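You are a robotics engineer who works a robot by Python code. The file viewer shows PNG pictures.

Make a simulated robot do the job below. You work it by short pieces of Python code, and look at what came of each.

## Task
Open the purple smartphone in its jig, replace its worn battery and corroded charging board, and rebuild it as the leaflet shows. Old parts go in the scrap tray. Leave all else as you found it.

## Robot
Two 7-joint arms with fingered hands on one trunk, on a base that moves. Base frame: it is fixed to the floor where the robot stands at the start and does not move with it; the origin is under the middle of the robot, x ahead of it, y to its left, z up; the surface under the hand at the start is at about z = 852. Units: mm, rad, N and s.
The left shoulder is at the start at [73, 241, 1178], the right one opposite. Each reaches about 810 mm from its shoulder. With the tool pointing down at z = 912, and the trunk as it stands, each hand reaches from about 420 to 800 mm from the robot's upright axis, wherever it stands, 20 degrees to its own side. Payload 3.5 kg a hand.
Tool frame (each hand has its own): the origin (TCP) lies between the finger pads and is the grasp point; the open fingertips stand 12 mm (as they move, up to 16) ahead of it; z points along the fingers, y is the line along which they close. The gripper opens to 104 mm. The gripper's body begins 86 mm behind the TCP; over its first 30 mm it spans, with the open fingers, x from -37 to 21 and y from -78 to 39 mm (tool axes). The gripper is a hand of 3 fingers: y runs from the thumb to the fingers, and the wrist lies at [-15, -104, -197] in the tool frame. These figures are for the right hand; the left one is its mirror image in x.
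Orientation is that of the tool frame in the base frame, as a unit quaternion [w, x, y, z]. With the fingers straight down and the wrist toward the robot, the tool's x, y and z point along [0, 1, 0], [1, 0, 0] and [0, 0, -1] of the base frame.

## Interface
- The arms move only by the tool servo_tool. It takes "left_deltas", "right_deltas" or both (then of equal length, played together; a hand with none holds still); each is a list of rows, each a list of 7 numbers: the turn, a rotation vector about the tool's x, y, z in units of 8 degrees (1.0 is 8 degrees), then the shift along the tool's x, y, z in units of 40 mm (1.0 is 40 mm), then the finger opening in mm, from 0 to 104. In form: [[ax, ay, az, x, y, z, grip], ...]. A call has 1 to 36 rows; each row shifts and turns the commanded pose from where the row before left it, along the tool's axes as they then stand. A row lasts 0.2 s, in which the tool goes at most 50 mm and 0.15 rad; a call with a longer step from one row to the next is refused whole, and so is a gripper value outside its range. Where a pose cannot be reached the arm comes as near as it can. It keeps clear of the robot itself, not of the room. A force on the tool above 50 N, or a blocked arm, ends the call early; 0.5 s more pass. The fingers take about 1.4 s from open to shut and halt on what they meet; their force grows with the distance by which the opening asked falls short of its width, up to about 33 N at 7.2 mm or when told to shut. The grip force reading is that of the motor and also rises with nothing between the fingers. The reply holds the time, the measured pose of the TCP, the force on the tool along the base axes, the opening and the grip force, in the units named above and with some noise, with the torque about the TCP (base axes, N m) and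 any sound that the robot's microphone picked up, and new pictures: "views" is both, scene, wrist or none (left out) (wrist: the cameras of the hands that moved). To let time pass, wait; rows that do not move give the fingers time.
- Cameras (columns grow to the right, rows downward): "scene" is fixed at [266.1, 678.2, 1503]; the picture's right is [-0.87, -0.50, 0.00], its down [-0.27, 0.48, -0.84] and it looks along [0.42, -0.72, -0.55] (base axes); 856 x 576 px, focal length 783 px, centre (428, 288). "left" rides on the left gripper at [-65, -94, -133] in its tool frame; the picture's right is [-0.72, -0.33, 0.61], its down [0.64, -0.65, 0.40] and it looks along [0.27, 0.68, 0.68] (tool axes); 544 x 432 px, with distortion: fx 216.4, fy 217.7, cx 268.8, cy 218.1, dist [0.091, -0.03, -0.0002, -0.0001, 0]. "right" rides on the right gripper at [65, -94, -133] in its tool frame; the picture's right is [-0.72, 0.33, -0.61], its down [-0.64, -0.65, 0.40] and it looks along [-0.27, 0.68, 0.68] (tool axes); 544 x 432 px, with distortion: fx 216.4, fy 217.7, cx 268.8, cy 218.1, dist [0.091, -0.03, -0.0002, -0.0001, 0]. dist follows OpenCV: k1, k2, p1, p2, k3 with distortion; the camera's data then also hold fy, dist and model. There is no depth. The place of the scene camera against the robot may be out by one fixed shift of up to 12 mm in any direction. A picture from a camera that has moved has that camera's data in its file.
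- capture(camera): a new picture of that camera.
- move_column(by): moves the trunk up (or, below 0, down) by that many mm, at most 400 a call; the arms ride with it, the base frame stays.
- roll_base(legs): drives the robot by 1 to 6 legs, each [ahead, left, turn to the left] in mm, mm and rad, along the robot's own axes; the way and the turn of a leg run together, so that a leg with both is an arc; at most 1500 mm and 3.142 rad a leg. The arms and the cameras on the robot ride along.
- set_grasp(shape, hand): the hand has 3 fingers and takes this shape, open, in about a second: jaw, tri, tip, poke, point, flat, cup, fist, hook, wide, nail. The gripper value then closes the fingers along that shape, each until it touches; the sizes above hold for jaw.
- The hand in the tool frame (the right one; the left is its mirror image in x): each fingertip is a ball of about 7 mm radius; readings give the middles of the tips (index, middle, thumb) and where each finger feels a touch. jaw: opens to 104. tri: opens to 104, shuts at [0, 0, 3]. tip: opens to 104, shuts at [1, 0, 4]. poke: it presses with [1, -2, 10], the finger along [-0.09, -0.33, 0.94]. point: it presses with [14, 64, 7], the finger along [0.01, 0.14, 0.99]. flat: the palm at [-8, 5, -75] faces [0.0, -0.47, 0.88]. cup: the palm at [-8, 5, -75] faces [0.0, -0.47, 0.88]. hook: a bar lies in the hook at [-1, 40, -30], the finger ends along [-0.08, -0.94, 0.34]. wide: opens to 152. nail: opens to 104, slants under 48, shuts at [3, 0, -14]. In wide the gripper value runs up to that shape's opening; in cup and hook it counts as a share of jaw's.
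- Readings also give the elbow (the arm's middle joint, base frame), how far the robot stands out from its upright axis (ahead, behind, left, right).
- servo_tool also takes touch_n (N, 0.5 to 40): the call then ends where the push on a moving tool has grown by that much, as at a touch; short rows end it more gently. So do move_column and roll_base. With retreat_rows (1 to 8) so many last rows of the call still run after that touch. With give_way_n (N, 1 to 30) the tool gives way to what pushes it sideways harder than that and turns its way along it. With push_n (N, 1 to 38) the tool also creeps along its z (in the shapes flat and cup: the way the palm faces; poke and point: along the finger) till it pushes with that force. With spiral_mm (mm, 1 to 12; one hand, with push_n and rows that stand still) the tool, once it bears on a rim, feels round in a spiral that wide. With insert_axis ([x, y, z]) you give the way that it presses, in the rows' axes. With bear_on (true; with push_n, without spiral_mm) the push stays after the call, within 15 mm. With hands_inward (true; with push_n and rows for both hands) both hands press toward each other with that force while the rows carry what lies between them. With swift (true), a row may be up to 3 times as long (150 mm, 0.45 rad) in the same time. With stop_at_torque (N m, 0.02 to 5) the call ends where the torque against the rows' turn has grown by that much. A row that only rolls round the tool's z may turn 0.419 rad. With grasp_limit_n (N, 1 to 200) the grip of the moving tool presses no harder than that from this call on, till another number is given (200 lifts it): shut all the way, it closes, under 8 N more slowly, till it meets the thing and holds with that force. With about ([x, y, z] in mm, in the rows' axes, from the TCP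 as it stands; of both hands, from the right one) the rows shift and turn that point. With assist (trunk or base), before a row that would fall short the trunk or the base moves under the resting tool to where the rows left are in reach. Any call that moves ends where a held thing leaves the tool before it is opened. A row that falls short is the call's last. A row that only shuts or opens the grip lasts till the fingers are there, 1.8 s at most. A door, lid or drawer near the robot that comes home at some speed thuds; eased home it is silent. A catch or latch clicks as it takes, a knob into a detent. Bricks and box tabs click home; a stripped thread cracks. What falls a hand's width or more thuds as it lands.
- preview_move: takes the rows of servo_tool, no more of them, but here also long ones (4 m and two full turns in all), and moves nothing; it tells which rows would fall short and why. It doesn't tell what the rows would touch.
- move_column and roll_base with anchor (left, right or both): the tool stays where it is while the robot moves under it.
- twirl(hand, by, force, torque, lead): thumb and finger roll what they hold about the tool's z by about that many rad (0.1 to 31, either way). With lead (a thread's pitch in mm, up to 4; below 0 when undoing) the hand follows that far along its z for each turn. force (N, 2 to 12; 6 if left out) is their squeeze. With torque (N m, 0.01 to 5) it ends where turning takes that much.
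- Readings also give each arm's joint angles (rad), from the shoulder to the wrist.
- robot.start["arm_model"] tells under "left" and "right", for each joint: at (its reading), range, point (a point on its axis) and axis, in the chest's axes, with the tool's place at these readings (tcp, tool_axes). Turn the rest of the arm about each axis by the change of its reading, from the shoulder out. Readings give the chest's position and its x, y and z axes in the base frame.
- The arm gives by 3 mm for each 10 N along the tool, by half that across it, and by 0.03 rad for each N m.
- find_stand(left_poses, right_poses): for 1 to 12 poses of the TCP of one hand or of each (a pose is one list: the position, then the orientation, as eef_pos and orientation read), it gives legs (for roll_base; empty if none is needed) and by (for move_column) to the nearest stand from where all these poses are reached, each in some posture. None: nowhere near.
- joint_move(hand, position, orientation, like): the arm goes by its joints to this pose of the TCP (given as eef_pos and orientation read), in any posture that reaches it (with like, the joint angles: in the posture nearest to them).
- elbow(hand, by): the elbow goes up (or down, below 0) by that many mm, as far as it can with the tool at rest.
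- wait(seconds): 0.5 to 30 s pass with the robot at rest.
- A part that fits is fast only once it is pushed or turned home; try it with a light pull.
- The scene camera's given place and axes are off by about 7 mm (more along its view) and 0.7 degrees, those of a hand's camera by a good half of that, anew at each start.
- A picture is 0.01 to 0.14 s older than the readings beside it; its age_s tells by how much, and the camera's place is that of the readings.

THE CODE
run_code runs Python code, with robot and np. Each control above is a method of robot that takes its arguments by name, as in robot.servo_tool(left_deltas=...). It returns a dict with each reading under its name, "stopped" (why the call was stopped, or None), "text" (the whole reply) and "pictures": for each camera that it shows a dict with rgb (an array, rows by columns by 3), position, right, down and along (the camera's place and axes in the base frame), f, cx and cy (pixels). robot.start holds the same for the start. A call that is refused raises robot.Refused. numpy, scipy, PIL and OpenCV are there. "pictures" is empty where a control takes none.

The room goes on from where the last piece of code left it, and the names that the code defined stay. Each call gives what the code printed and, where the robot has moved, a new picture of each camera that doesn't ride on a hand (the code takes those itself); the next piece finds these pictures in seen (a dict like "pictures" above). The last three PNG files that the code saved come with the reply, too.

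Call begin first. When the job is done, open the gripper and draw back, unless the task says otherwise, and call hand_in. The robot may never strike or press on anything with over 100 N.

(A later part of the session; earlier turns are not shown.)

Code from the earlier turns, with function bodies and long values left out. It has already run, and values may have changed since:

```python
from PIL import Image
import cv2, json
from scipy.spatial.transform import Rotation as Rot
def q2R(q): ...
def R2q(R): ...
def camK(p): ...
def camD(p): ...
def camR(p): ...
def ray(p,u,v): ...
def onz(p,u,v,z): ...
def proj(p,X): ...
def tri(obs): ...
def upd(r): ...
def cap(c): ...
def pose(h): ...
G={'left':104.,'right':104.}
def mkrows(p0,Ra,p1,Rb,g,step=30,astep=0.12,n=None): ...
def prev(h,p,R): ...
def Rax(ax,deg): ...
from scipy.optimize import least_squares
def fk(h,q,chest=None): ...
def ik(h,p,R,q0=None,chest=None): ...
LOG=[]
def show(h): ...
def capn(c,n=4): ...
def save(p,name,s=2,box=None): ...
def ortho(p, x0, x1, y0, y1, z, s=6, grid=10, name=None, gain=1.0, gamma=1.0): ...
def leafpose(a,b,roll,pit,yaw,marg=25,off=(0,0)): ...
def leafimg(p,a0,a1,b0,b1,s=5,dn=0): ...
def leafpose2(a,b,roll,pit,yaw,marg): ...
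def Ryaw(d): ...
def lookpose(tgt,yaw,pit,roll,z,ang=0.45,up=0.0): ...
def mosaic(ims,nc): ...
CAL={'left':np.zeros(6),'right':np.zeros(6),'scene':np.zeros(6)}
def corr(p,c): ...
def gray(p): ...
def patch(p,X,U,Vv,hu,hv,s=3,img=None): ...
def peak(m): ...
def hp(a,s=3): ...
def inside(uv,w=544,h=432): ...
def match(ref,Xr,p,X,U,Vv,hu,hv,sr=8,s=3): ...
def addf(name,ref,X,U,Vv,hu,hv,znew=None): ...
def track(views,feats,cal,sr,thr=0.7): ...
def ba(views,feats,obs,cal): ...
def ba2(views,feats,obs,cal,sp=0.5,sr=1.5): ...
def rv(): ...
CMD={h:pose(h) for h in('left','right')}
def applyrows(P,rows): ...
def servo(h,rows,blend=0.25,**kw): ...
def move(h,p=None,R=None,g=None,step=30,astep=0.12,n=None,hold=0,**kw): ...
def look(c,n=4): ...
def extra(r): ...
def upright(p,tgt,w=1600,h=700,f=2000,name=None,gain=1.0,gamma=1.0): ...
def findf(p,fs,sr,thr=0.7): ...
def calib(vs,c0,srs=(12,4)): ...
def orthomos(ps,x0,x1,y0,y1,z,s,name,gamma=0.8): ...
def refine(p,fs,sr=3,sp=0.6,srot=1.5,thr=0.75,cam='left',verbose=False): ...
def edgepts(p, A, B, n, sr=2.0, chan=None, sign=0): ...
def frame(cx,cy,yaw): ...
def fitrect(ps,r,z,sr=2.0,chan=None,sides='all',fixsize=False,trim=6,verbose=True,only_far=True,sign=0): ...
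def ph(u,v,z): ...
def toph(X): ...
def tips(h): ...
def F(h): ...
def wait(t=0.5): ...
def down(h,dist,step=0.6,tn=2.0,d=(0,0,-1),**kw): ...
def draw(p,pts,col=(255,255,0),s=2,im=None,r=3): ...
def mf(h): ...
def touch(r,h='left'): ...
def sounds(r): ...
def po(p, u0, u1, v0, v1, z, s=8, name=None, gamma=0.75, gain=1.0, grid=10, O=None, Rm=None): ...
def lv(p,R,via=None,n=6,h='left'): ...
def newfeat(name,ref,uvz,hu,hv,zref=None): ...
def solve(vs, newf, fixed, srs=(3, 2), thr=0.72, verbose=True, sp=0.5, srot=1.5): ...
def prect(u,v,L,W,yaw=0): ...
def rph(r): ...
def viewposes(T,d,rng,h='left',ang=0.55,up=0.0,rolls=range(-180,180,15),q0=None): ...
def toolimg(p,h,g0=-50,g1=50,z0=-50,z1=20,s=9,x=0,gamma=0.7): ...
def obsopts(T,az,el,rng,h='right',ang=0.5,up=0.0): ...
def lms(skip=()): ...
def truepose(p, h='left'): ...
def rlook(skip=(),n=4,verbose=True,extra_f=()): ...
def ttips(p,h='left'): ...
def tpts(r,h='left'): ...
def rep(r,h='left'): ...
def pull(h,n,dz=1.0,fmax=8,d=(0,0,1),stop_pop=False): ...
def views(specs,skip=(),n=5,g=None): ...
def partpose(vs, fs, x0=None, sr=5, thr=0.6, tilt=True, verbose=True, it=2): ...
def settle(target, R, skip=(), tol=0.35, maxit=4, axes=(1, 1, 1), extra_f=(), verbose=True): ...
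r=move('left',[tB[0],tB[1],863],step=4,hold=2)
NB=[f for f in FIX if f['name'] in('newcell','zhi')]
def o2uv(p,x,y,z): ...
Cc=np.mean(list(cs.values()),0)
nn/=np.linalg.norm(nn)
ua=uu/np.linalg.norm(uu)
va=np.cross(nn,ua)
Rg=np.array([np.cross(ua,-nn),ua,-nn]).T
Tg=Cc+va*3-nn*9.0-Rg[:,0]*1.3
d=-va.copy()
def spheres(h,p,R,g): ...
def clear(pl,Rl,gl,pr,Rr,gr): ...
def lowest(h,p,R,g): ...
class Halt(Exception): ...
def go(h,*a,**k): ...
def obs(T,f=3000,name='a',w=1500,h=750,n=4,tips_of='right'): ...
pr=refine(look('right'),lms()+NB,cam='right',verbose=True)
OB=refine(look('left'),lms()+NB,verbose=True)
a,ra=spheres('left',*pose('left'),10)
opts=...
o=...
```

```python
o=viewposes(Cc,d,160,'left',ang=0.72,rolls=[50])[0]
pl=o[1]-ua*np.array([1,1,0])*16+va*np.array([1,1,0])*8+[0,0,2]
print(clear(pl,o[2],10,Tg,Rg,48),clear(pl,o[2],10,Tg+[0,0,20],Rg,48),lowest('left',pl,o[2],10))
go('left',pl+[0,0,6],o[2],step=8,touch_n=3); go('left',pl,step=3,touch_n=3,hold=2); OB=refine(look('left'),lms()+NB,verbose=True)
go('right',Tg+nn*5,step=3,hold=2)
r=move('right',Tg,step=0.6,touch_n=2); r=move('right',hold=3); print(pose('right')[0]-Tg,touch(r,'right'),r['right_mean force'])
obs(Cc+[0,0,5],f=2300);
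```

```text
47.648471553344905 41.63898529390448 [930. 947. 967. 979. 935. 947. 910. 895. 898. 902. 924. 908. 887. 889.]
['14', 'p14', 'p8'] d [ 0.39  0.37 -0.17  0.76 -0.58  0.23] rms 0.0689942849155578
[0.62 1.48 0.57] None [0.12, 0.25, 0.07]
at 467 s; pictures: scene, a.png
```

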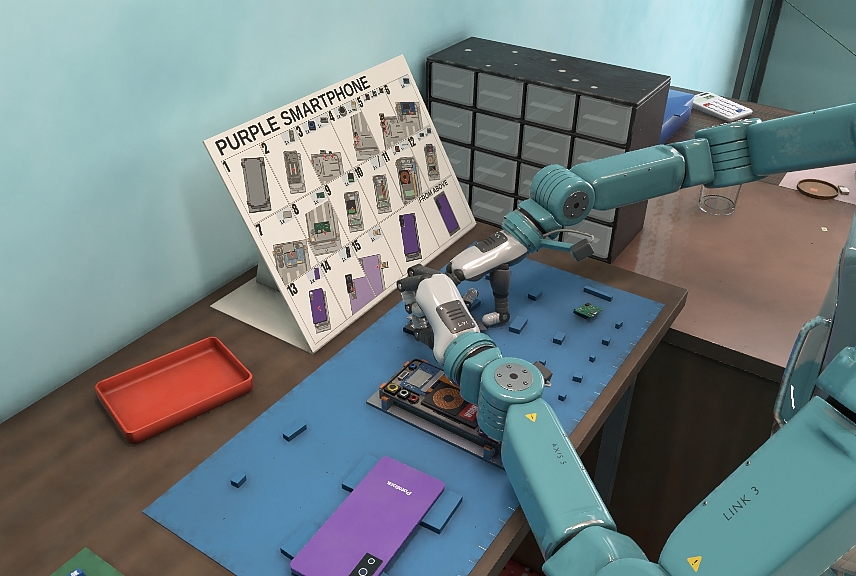

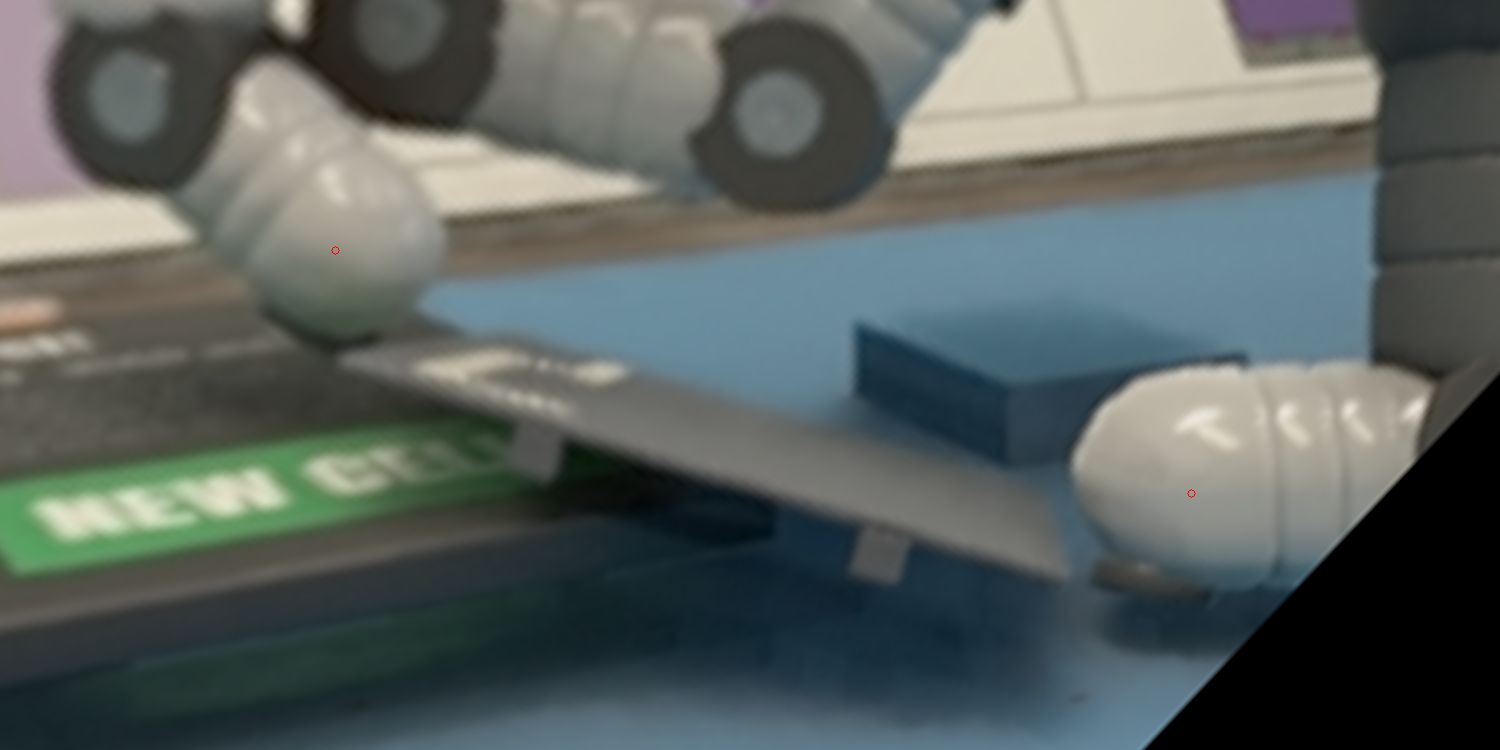

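```python
r=move('right',CMD['right'][0]-nn*1.0,step=0.5,touch_n=2,blend=0); r=move('right',hold=2,blend=0); i0=obs(Cc+[0,0,3],f=2300,name=None,h=520)
r=move('right',g=20,hold=4,grasp_limit_n=5,blend=0); print(r['right_finger_gap'],r['right_finger_force'],touch(r,'right'),r['right_mean force'],r['right_fingertips'])
i1=obs(Cc+[0,0,3],f=2300,name=None,h=520)
r=move('right',CMD['right'][0]+[0,0,3],step=1,hold=3,blend=0); print(r['right_finger_gap'],r['right_finger_force'],touch(r,'right'),r['right_mean force'],r['right_fingertips'])
i2=obs(Cc+[0,0,3],f=2300,name=None,h=520); save(np.vstack([i0,i1,i2]),'a',1)
```

```text
41.4 5.0 right_touch: [[-4.0, 23.9, -7.7], -, [1.6, -23.7, -7.5]] [-0.2, -0.09, 0.25] [[1.3, 27.5, -14.3], [-9.4, -3.8, -55.7], [1.0, -28.9, -15.3]]
41.4 4.9 right_touch: [[-2.9, 23.9, -8.5], -, [1.5, -24.7, -7.7]] [-0.26, 0.06, -0.31] [[1.3, 27.5, -14.3], [-9.2, -3.6, -57.4], [1.0, -28.9, -15.3]]
at 472 s; pictures: scene, a.png
```

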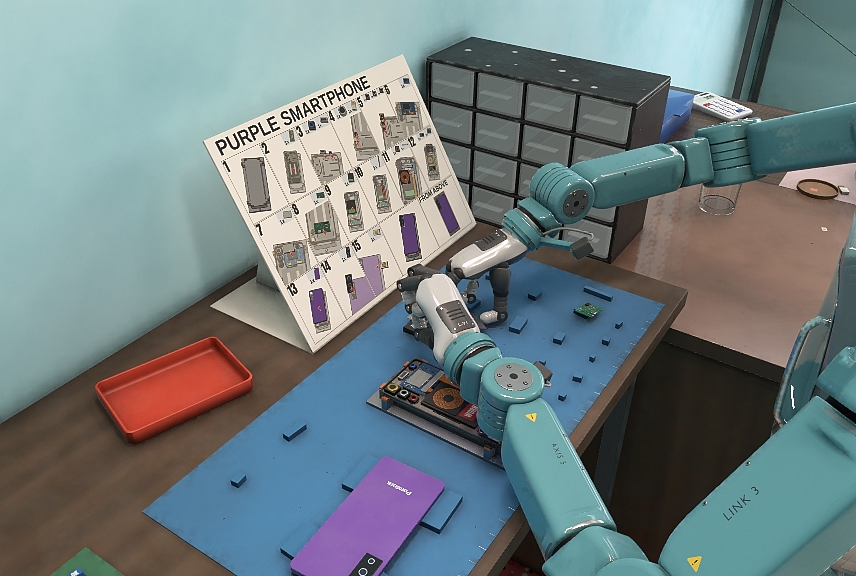

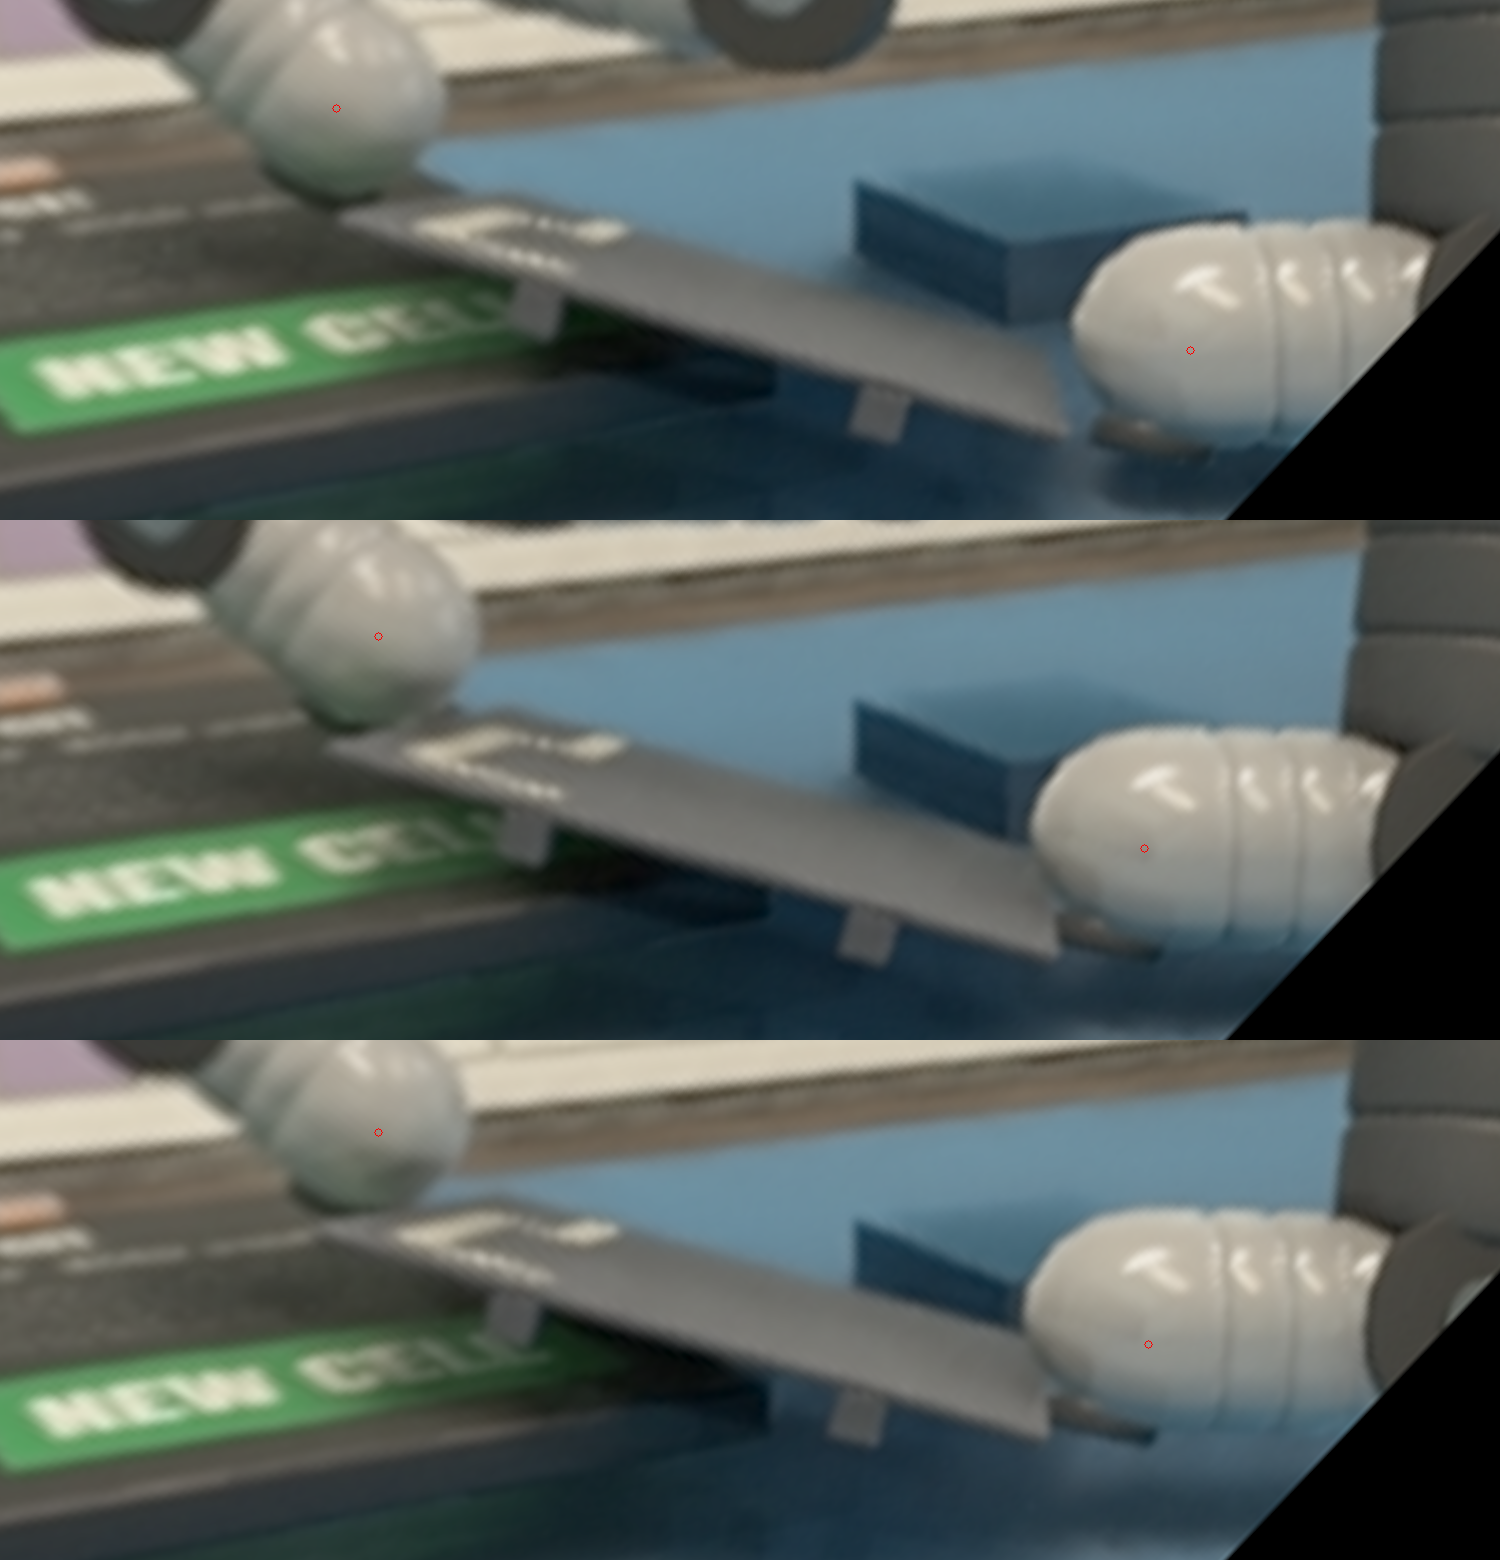

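```python
def hs(r,h='right'): print(r['time_s'],r[h+'_finger_gap'],r[h+'_finger_force'],touch(r,h),r[h+'_fingertips'][0],r[h+'_fingertips'][2],sounds(r))
for i in range(4): r=wait(5); hs(r)
i0=obs(Cc+[0,0,3],f=2300,name=None,h=520)
b=CMD['right'][0].copy()
for i in range(4):
    for dd in([0,0,4],[0,0,0],[0,-4,2],[0,0,0],[4,0,2],[0,0,0]):
        r=move('right',b+dd,blend=0)
        if r['stopped']: break
    hs(r)
    if r['stopped']: break
i1=obs(Cc+[0,0,3],f=2300,name=None,h=520); save(np.vstack([i0,i1]),'a',1)
```

```text
476.6 41.4 4.8 right_touch: [[-3.0, 24.1, -7.6], -, [1.5, -24.0, -7.7]] [1.3, 27.5, -14.3] [1.0, -28.9, -15.3] []
481.6 41.4 4.3 right_touch: [[-2.9, 23.7, -7.1], -, [2.5, -23.3, -8.0]] [1.3, 27.5, -14.3] [1.0, -28.9, -15.3] []
486.6 41.4 5.2 right_touch: [[-2.6, 24.3, -8.3], -, [2.6, -23.5, -7.6]] [1.3, 27.5, -14.3] [1.0, -28.9, -15.3] []
491.6 41.0 4.8 right_touch: [[-2.1, 23.7, -7.8], -, [4.9, -23.9, -7.6]] [1.3, 27.5, -14.3] [1.9, -27.8, -14.9] []
STOPPED: stopped in row 1 (right hand): the held thing left the tool; the commanded pose is now the measured one
494.5 26.8 0.0 None [2.7, 19.2, -13.8] [2.1, -21.0, -15.4] []
at 495 s; pictures: scene, a.png
```

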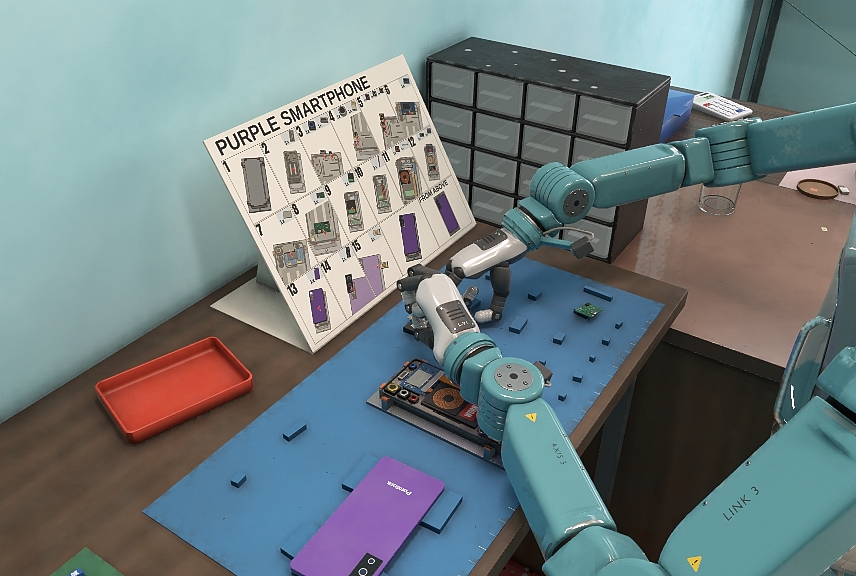

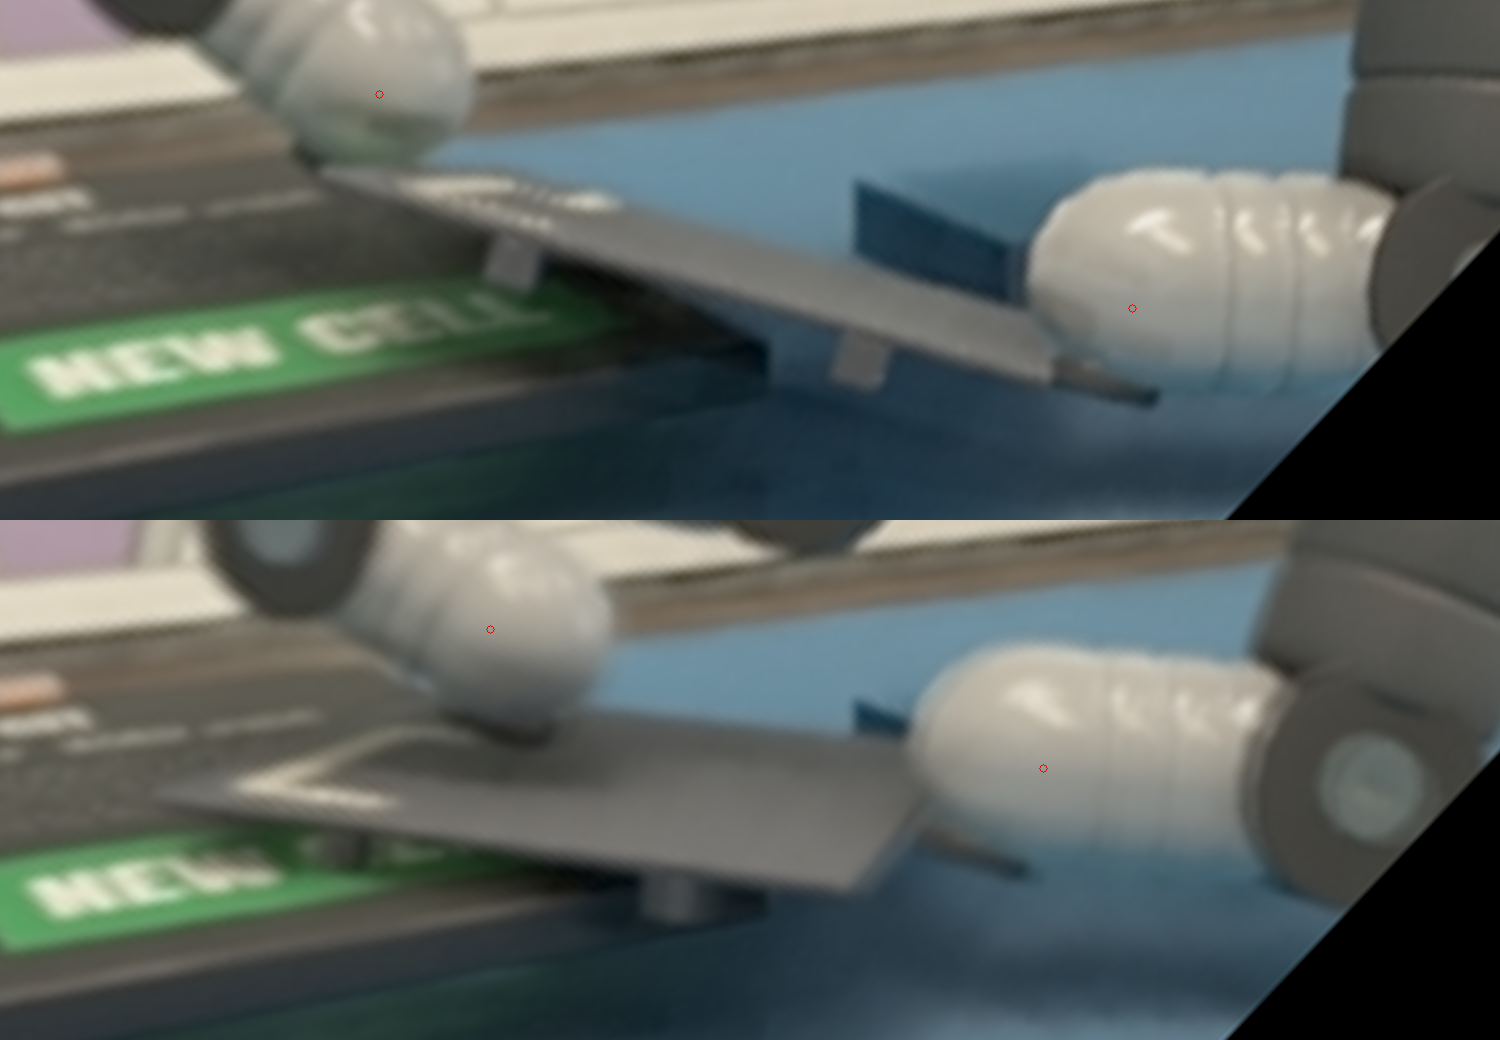

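```python
r=move('right',g=48,hold=4,blend=0); hs(r)
go('right',CMD['right'][0]+[0,0,22],step=4,hold=2)
i0=obs(Cc+[0,0,3],f=2300,name='b',h=520)
pr=refine(look('right'),lms(),cam='right',verbose=True); pr['cam']='right'
ortho(pr,600,720,-150,-20,868,7,name='a',gamma=0.8);
```

```text
497.2 48.9 0.0 None [1.0, 30.5, -14.3] [0.9, -30.9, -13.7] []
['clipRF', 'coil', 'flex', 'worn'] d [ 0.03 -0.83  0.16 -1.1  -0.04 -0.09] rms 0.09946530231455813
at 499 s; pictures: scene, b.png, a.png
```

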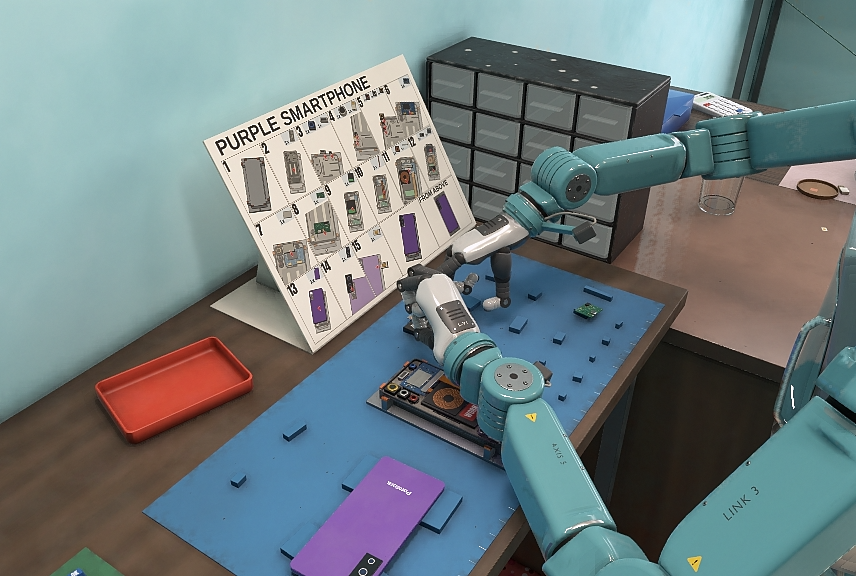

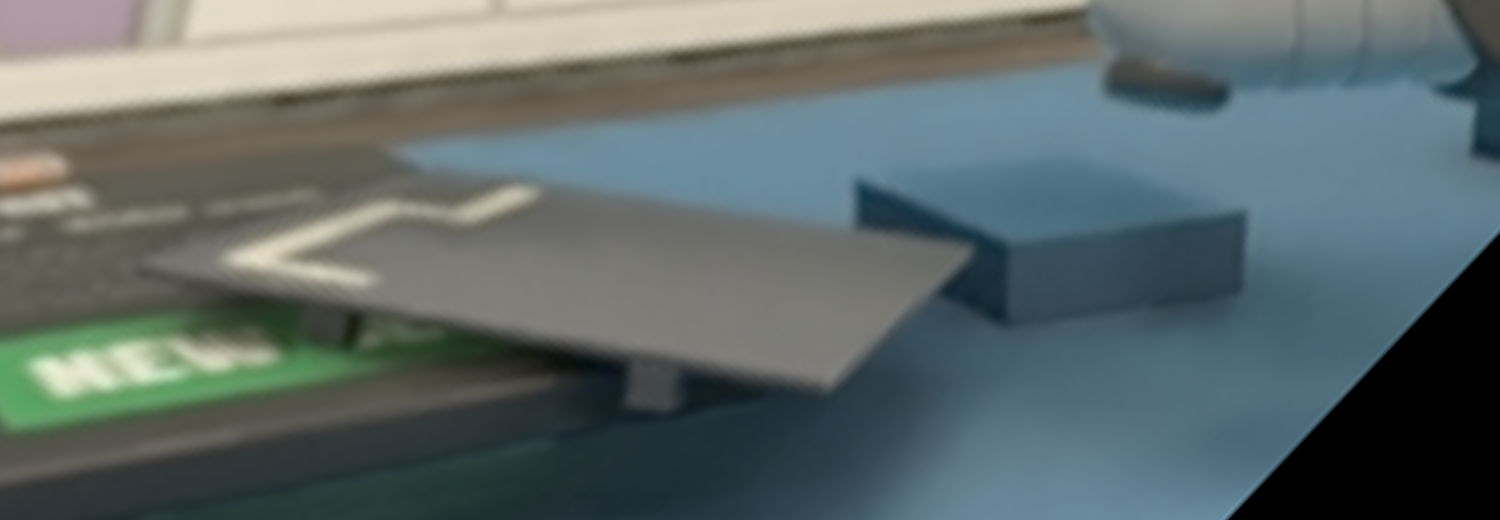

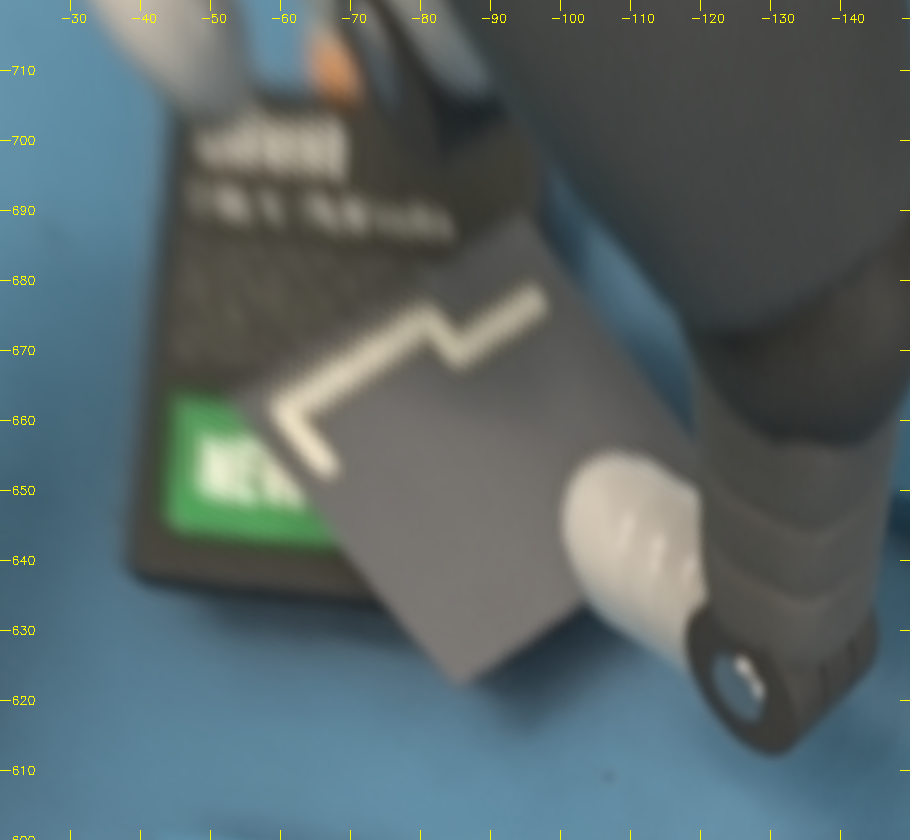

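```python
vp=upright(corr(look('left'),CAL['left']+OB['d']),Cc+[0,0,3],w=1500,h=520,f=2300)
def fitplate(obsl,L,Wd,x0):
    cn={'FL':(1,1),'FR':(1,-1),'NL':(-1,1),'NR':(-1,-1)}
    def pts(x,n): return x[:3]+Rot.from_rotvec(x[3:]).as_matrix()@np.array([cn[n][0]*L/2,cn[n][1]*Wd/2,0])
    def res(x):
        out=[]
        for p,n,uv in obsl:
            o,d=ray(p,*uv); e=pts(x,n)-o; out.append(e-d*(e@d))
        return np.concatenate(out)
    ss=least_squares(res,x0); print('plate',ss.x[:3],np.degrees(ss.x[3:]),'res',np.abs(ss.fun).max()); return ss.x[:3],Rot.from_rotvec(ss.x[3:]).as_matrix()
C2,R2=fitplate([(vp,'FL',(138,266)),(vp,'FR',(428,171)),(vp,'NR',(975,243)),(vp,'NL',(830,388)),(pr,'FL',o2uv(pr,664.6,-52.9,868)),(pr,'FR',o2uv(pr,690,-95,868)),(pr,'NL',o2uv(pr,622.3,-85.7,868))],47.35,50.65,np.r_[655,-90,868,0,0,0.6])
ua,va,nn=R2.T; print(ua,nn,C2+ua*23.7,C2-ua*23.7)
Rg=np.array([np.cross(ua,-nn),ua,-nn]).T; Tg=C2-nn*9.3-Rg[:,0]*0.0
print(clear(*pose('left'),10,Tg,Rg,48),lowest('right',Tg,Rg,48))
go('right',Tg+nn*12,Rg,step=6,hold=2); go('right',Tg+nn*5,step=3,hold=1)
r=move('right',Tg,step=0.6,touch_n=2); r=move('right',hold=3); print(pose('right')[0]-Tg,touch(r,'right'),r['right_mean force'])
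obs(C2+[0,0,3],f=2300);
```

```text
plate [658.72 -89.17 866.45] [ 6.34 -2.9  39.06] res 0.7143516290073109
[0.78 0.63 0.08] [-0.01 -0.12  0.99] [677.1  -74.34 868.41] [ 640.34 -104.    864.48]
36.32149558064425 [866. 872. 893. 913. 873. 911. 861. 865. 885. 904. 931. 963. 965. 991.]
[-0.62 -0.13 -2.01] None [0.16, 0.14, 0.57]
at 504 s; pictures: scene, a.png
```

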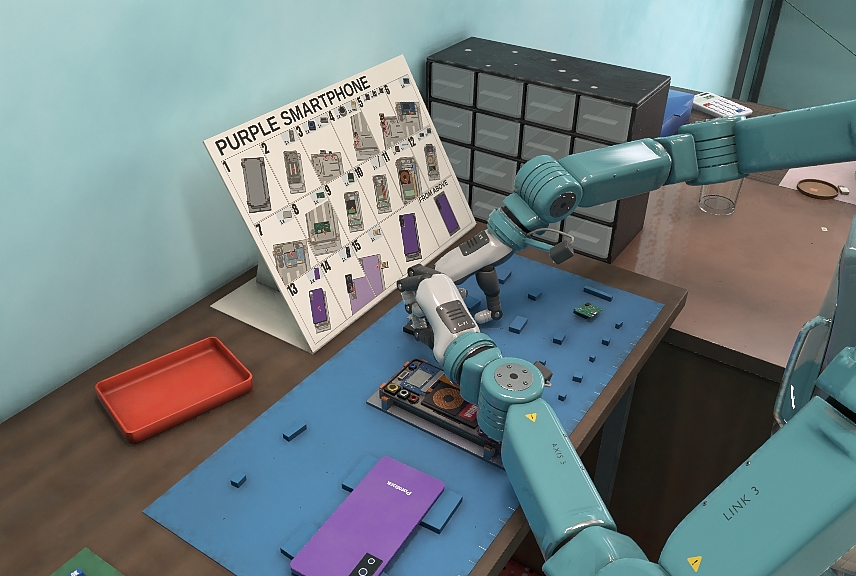

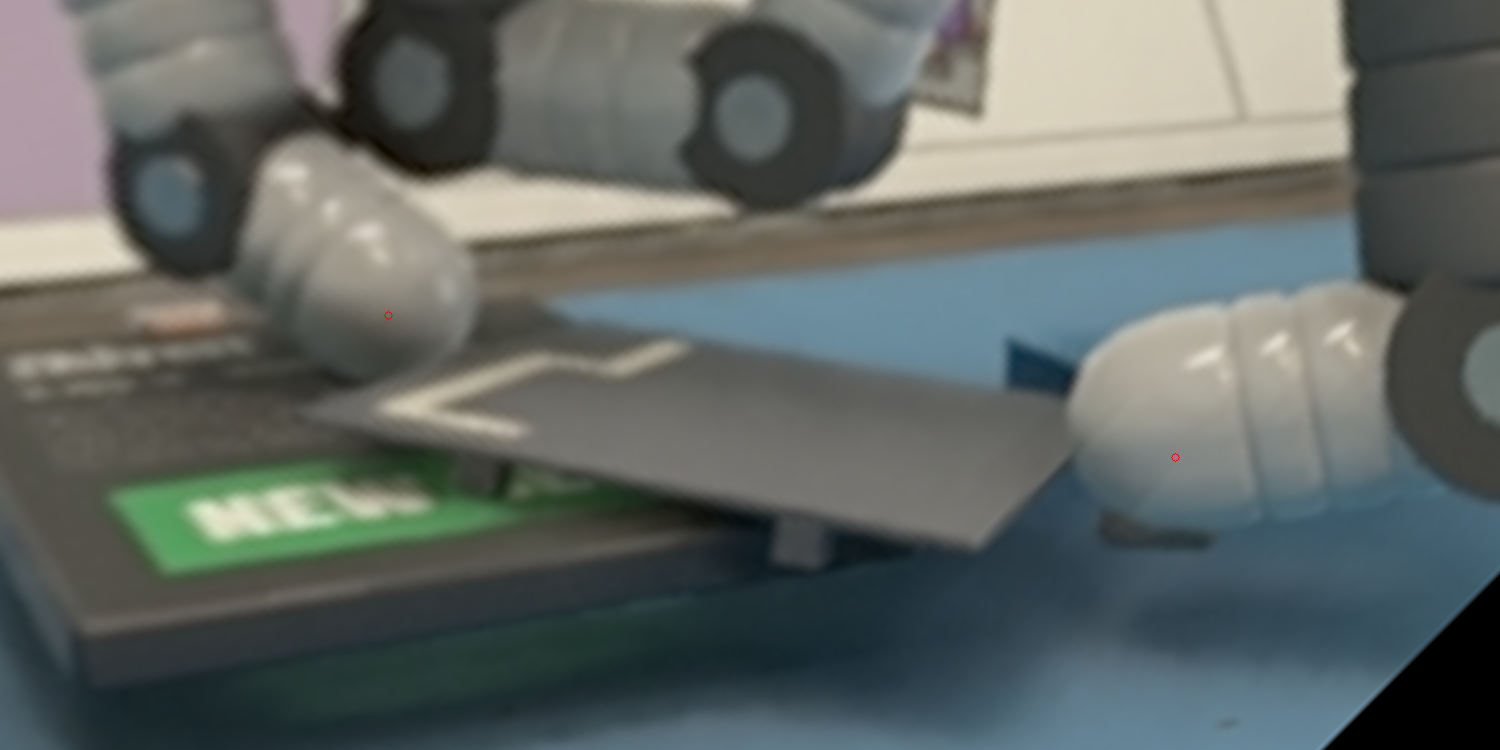

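```python
r=move('right',g=20,hold=6,grasp_limit_n=2,blend=0); hs(r)
r=move('right',hold=3,blend=0); hs(r)
ims=[obs(C2+[0,0,3],f=2300,name=None,h=400)]
r=move('right',CMD['right'][0]+[0,0,5],step=1,hold=3,blend=0); hs(r); ims.append(obs(C2+[0,0,5],f=2300,name=None,h=400))
for i in range(6):
    r=wait(5); hs(r)
    if i in(2,5): ims.append(obs(C2+[0,0,5],f=2300,name=None,h=400))
save(np.vstack(ims),'a',1)
```

```text
505.8 42.1 2.2 right_touch: [[0.2, 23.7, -9.5], -, [2.1, -22.5, -7.4]] [1.8, 27.7, -14.4] [1.0, -27.9, -15.2] []
506.7 42.1 2.4 right_touch: [[0.6, 24.4, -9.1], -, [2.2, -22.6, -8.5]] [1.8, 27.7, -14.4] [1.0, -27.9, -15.2] []
STOPPED: stopped in row 8 (right hand): the held thing left the tool; the commanded pose is now the measured one
508.8 33.8 0.0 None [1.8, 23.0, -13.1] [1.3, -20.8, -14.7] []
514.1 20.9 0.0 None [2.8, 18.6, -14.4] [2.8, -18.3, -15.4] []
519.1 20.9 0.0 None [2.8, 18.6, -14.4] [2.8, -18.3, -15.4] []
524.1 20.9 0.0 None [2.8, 18.6, -14.4] [2.8, -18.3, -15.4] []
529.1 20.9 0.1 None [2.8, 18.6, -14.4] [2.8, -18.3, -15.4] []
534.1 20.9 0.1 None [2.8, 18.6, -14.4] [2.8, -18.3, -15.4] []
539.1 20.9 0.0 None [2.8, 18.6, -14.4] [2.8, -18.3, -15.4] []
at 539 s; pictures: scene, a.png
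```

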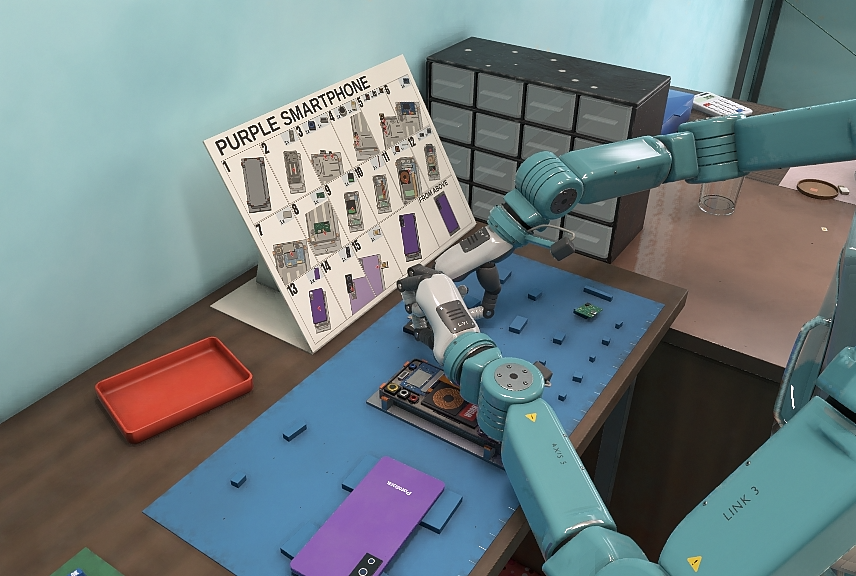

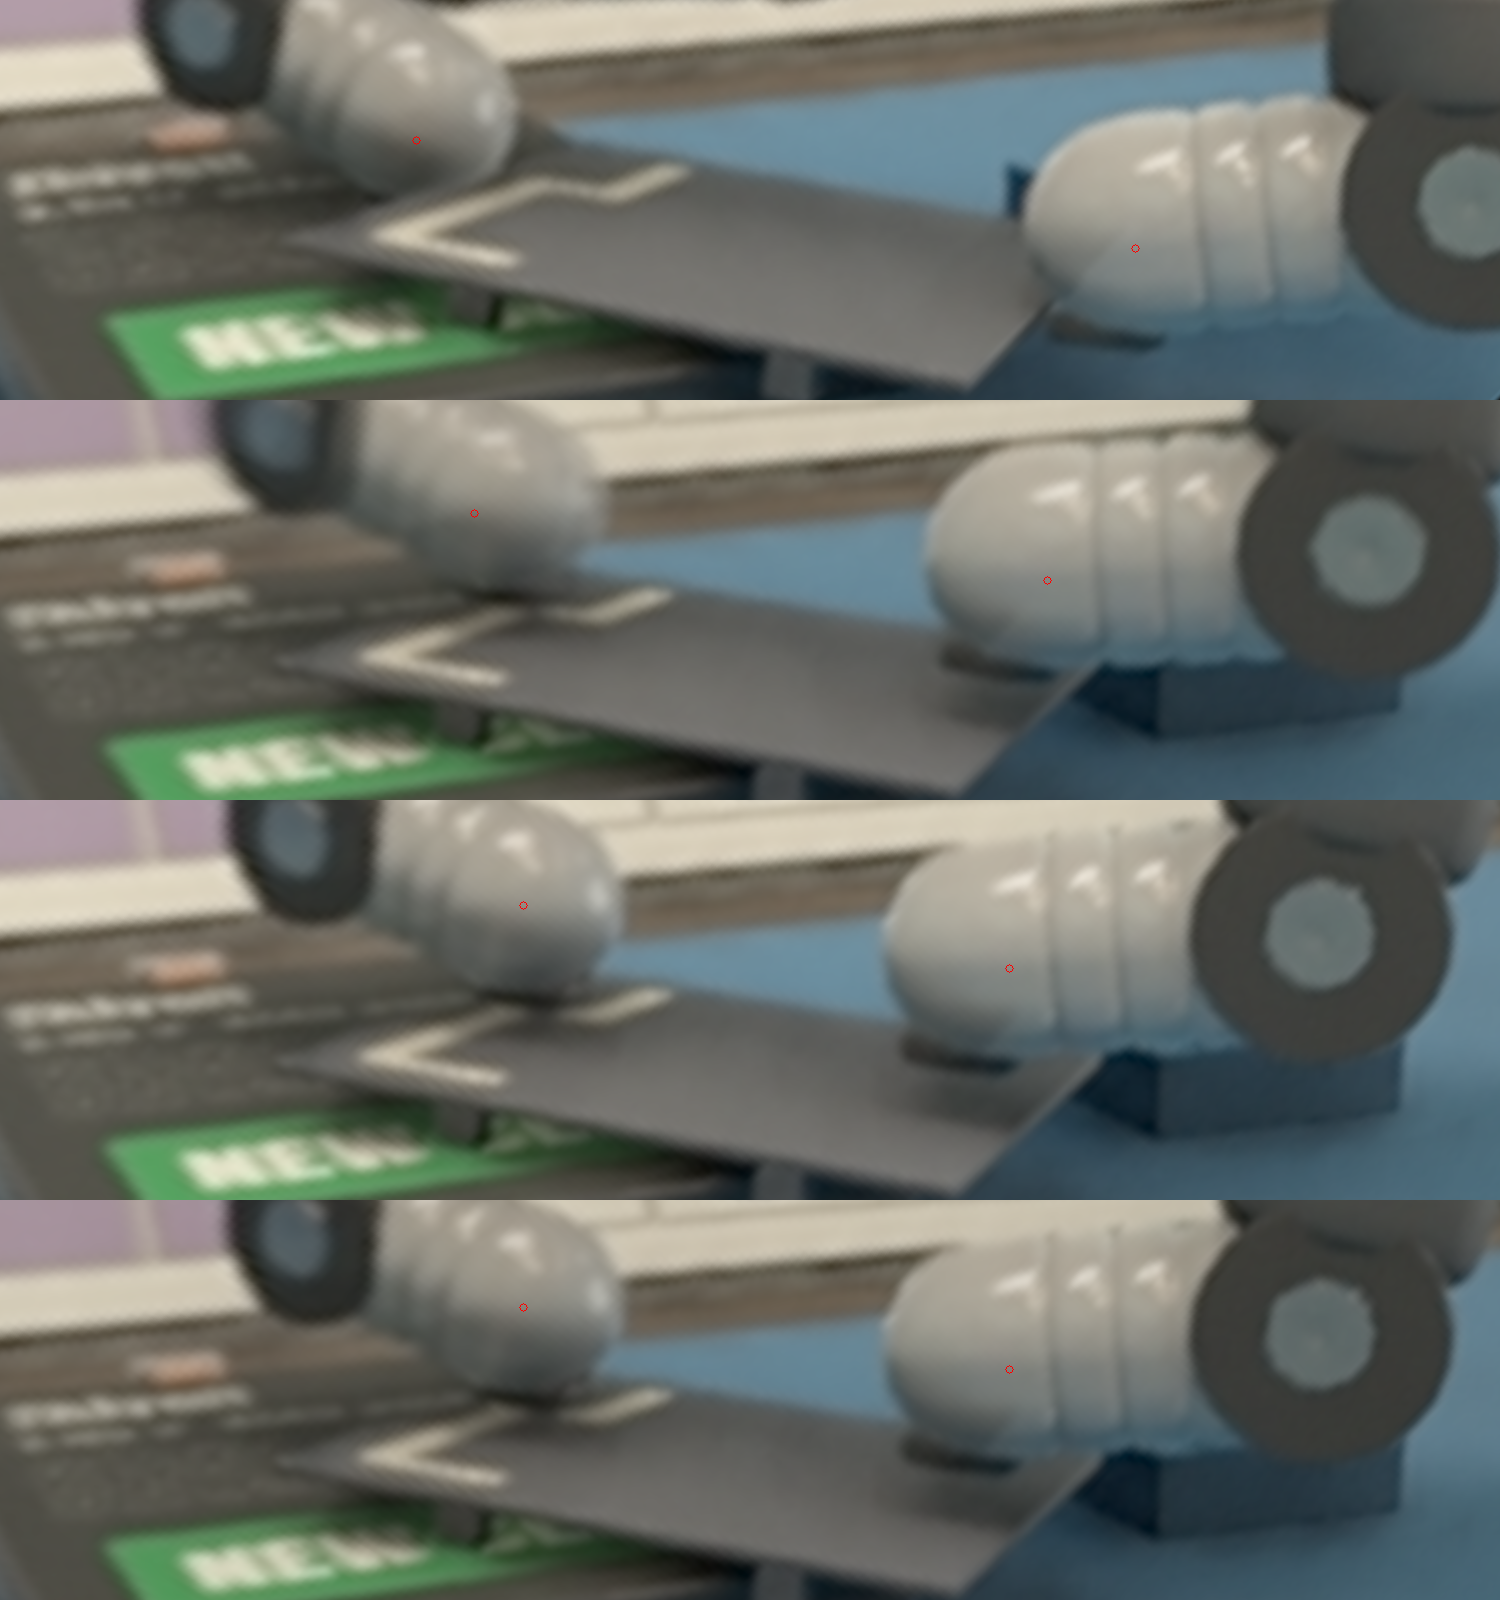

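```python
go('right',CMD['right'][0]+[0,0,32],step=6,hold=1)
def shape(h,s):
    r=upd(robot.set_grasp(shape=s,hand=h)); G[h]=104.; return r
print(clear(*pose('left'),10,*pose('right'),104))
go('right',CMD['right'][0]+[-10,-15,20],step=10,hold=1); print(clear(*pose('left'),10,*pose('right'),104))
shape('right','tip'); 
r=move('right',g=56,hold=4); hs(r)
go('right',C2+nn*22,step=8,hold=2)
ims=[obs(C2+[0,0,14],f=1900,name=None,h=700)]
r=move('right',g=46,hold=4); hs(r); ims.append(obs(C2+[0,0,14],f=1900,name=None,h=700))
r=move('right',g=56,hold=4)
save(np.vstack(ims),'a',1)
pr=refine(look('right'),lms(),cam='right',verbose=True); ortho(pr,600,720,-150,-20,868,6,name='b',gamma=0.8);
```

```text
26.78094876750511
31.536323214800454
544.7 55.6 0.1 None [0.6, 35.2, 4.0] [-0.2, -36.0, 2.8] []
547.8 46.2 0.1 None [-0.3, 30.1, 4.2] [-0.4, -30.8, 2.2] []
['clipRF', '13', 'p13', 'p7', 'coil', 'flex', 'worn'] d [ 0.65 -0.53  0.12  0.38  1.39 -1.22] rms 0.15982138955779446
at 549 s; pictures: scene, a.png, b.png
```

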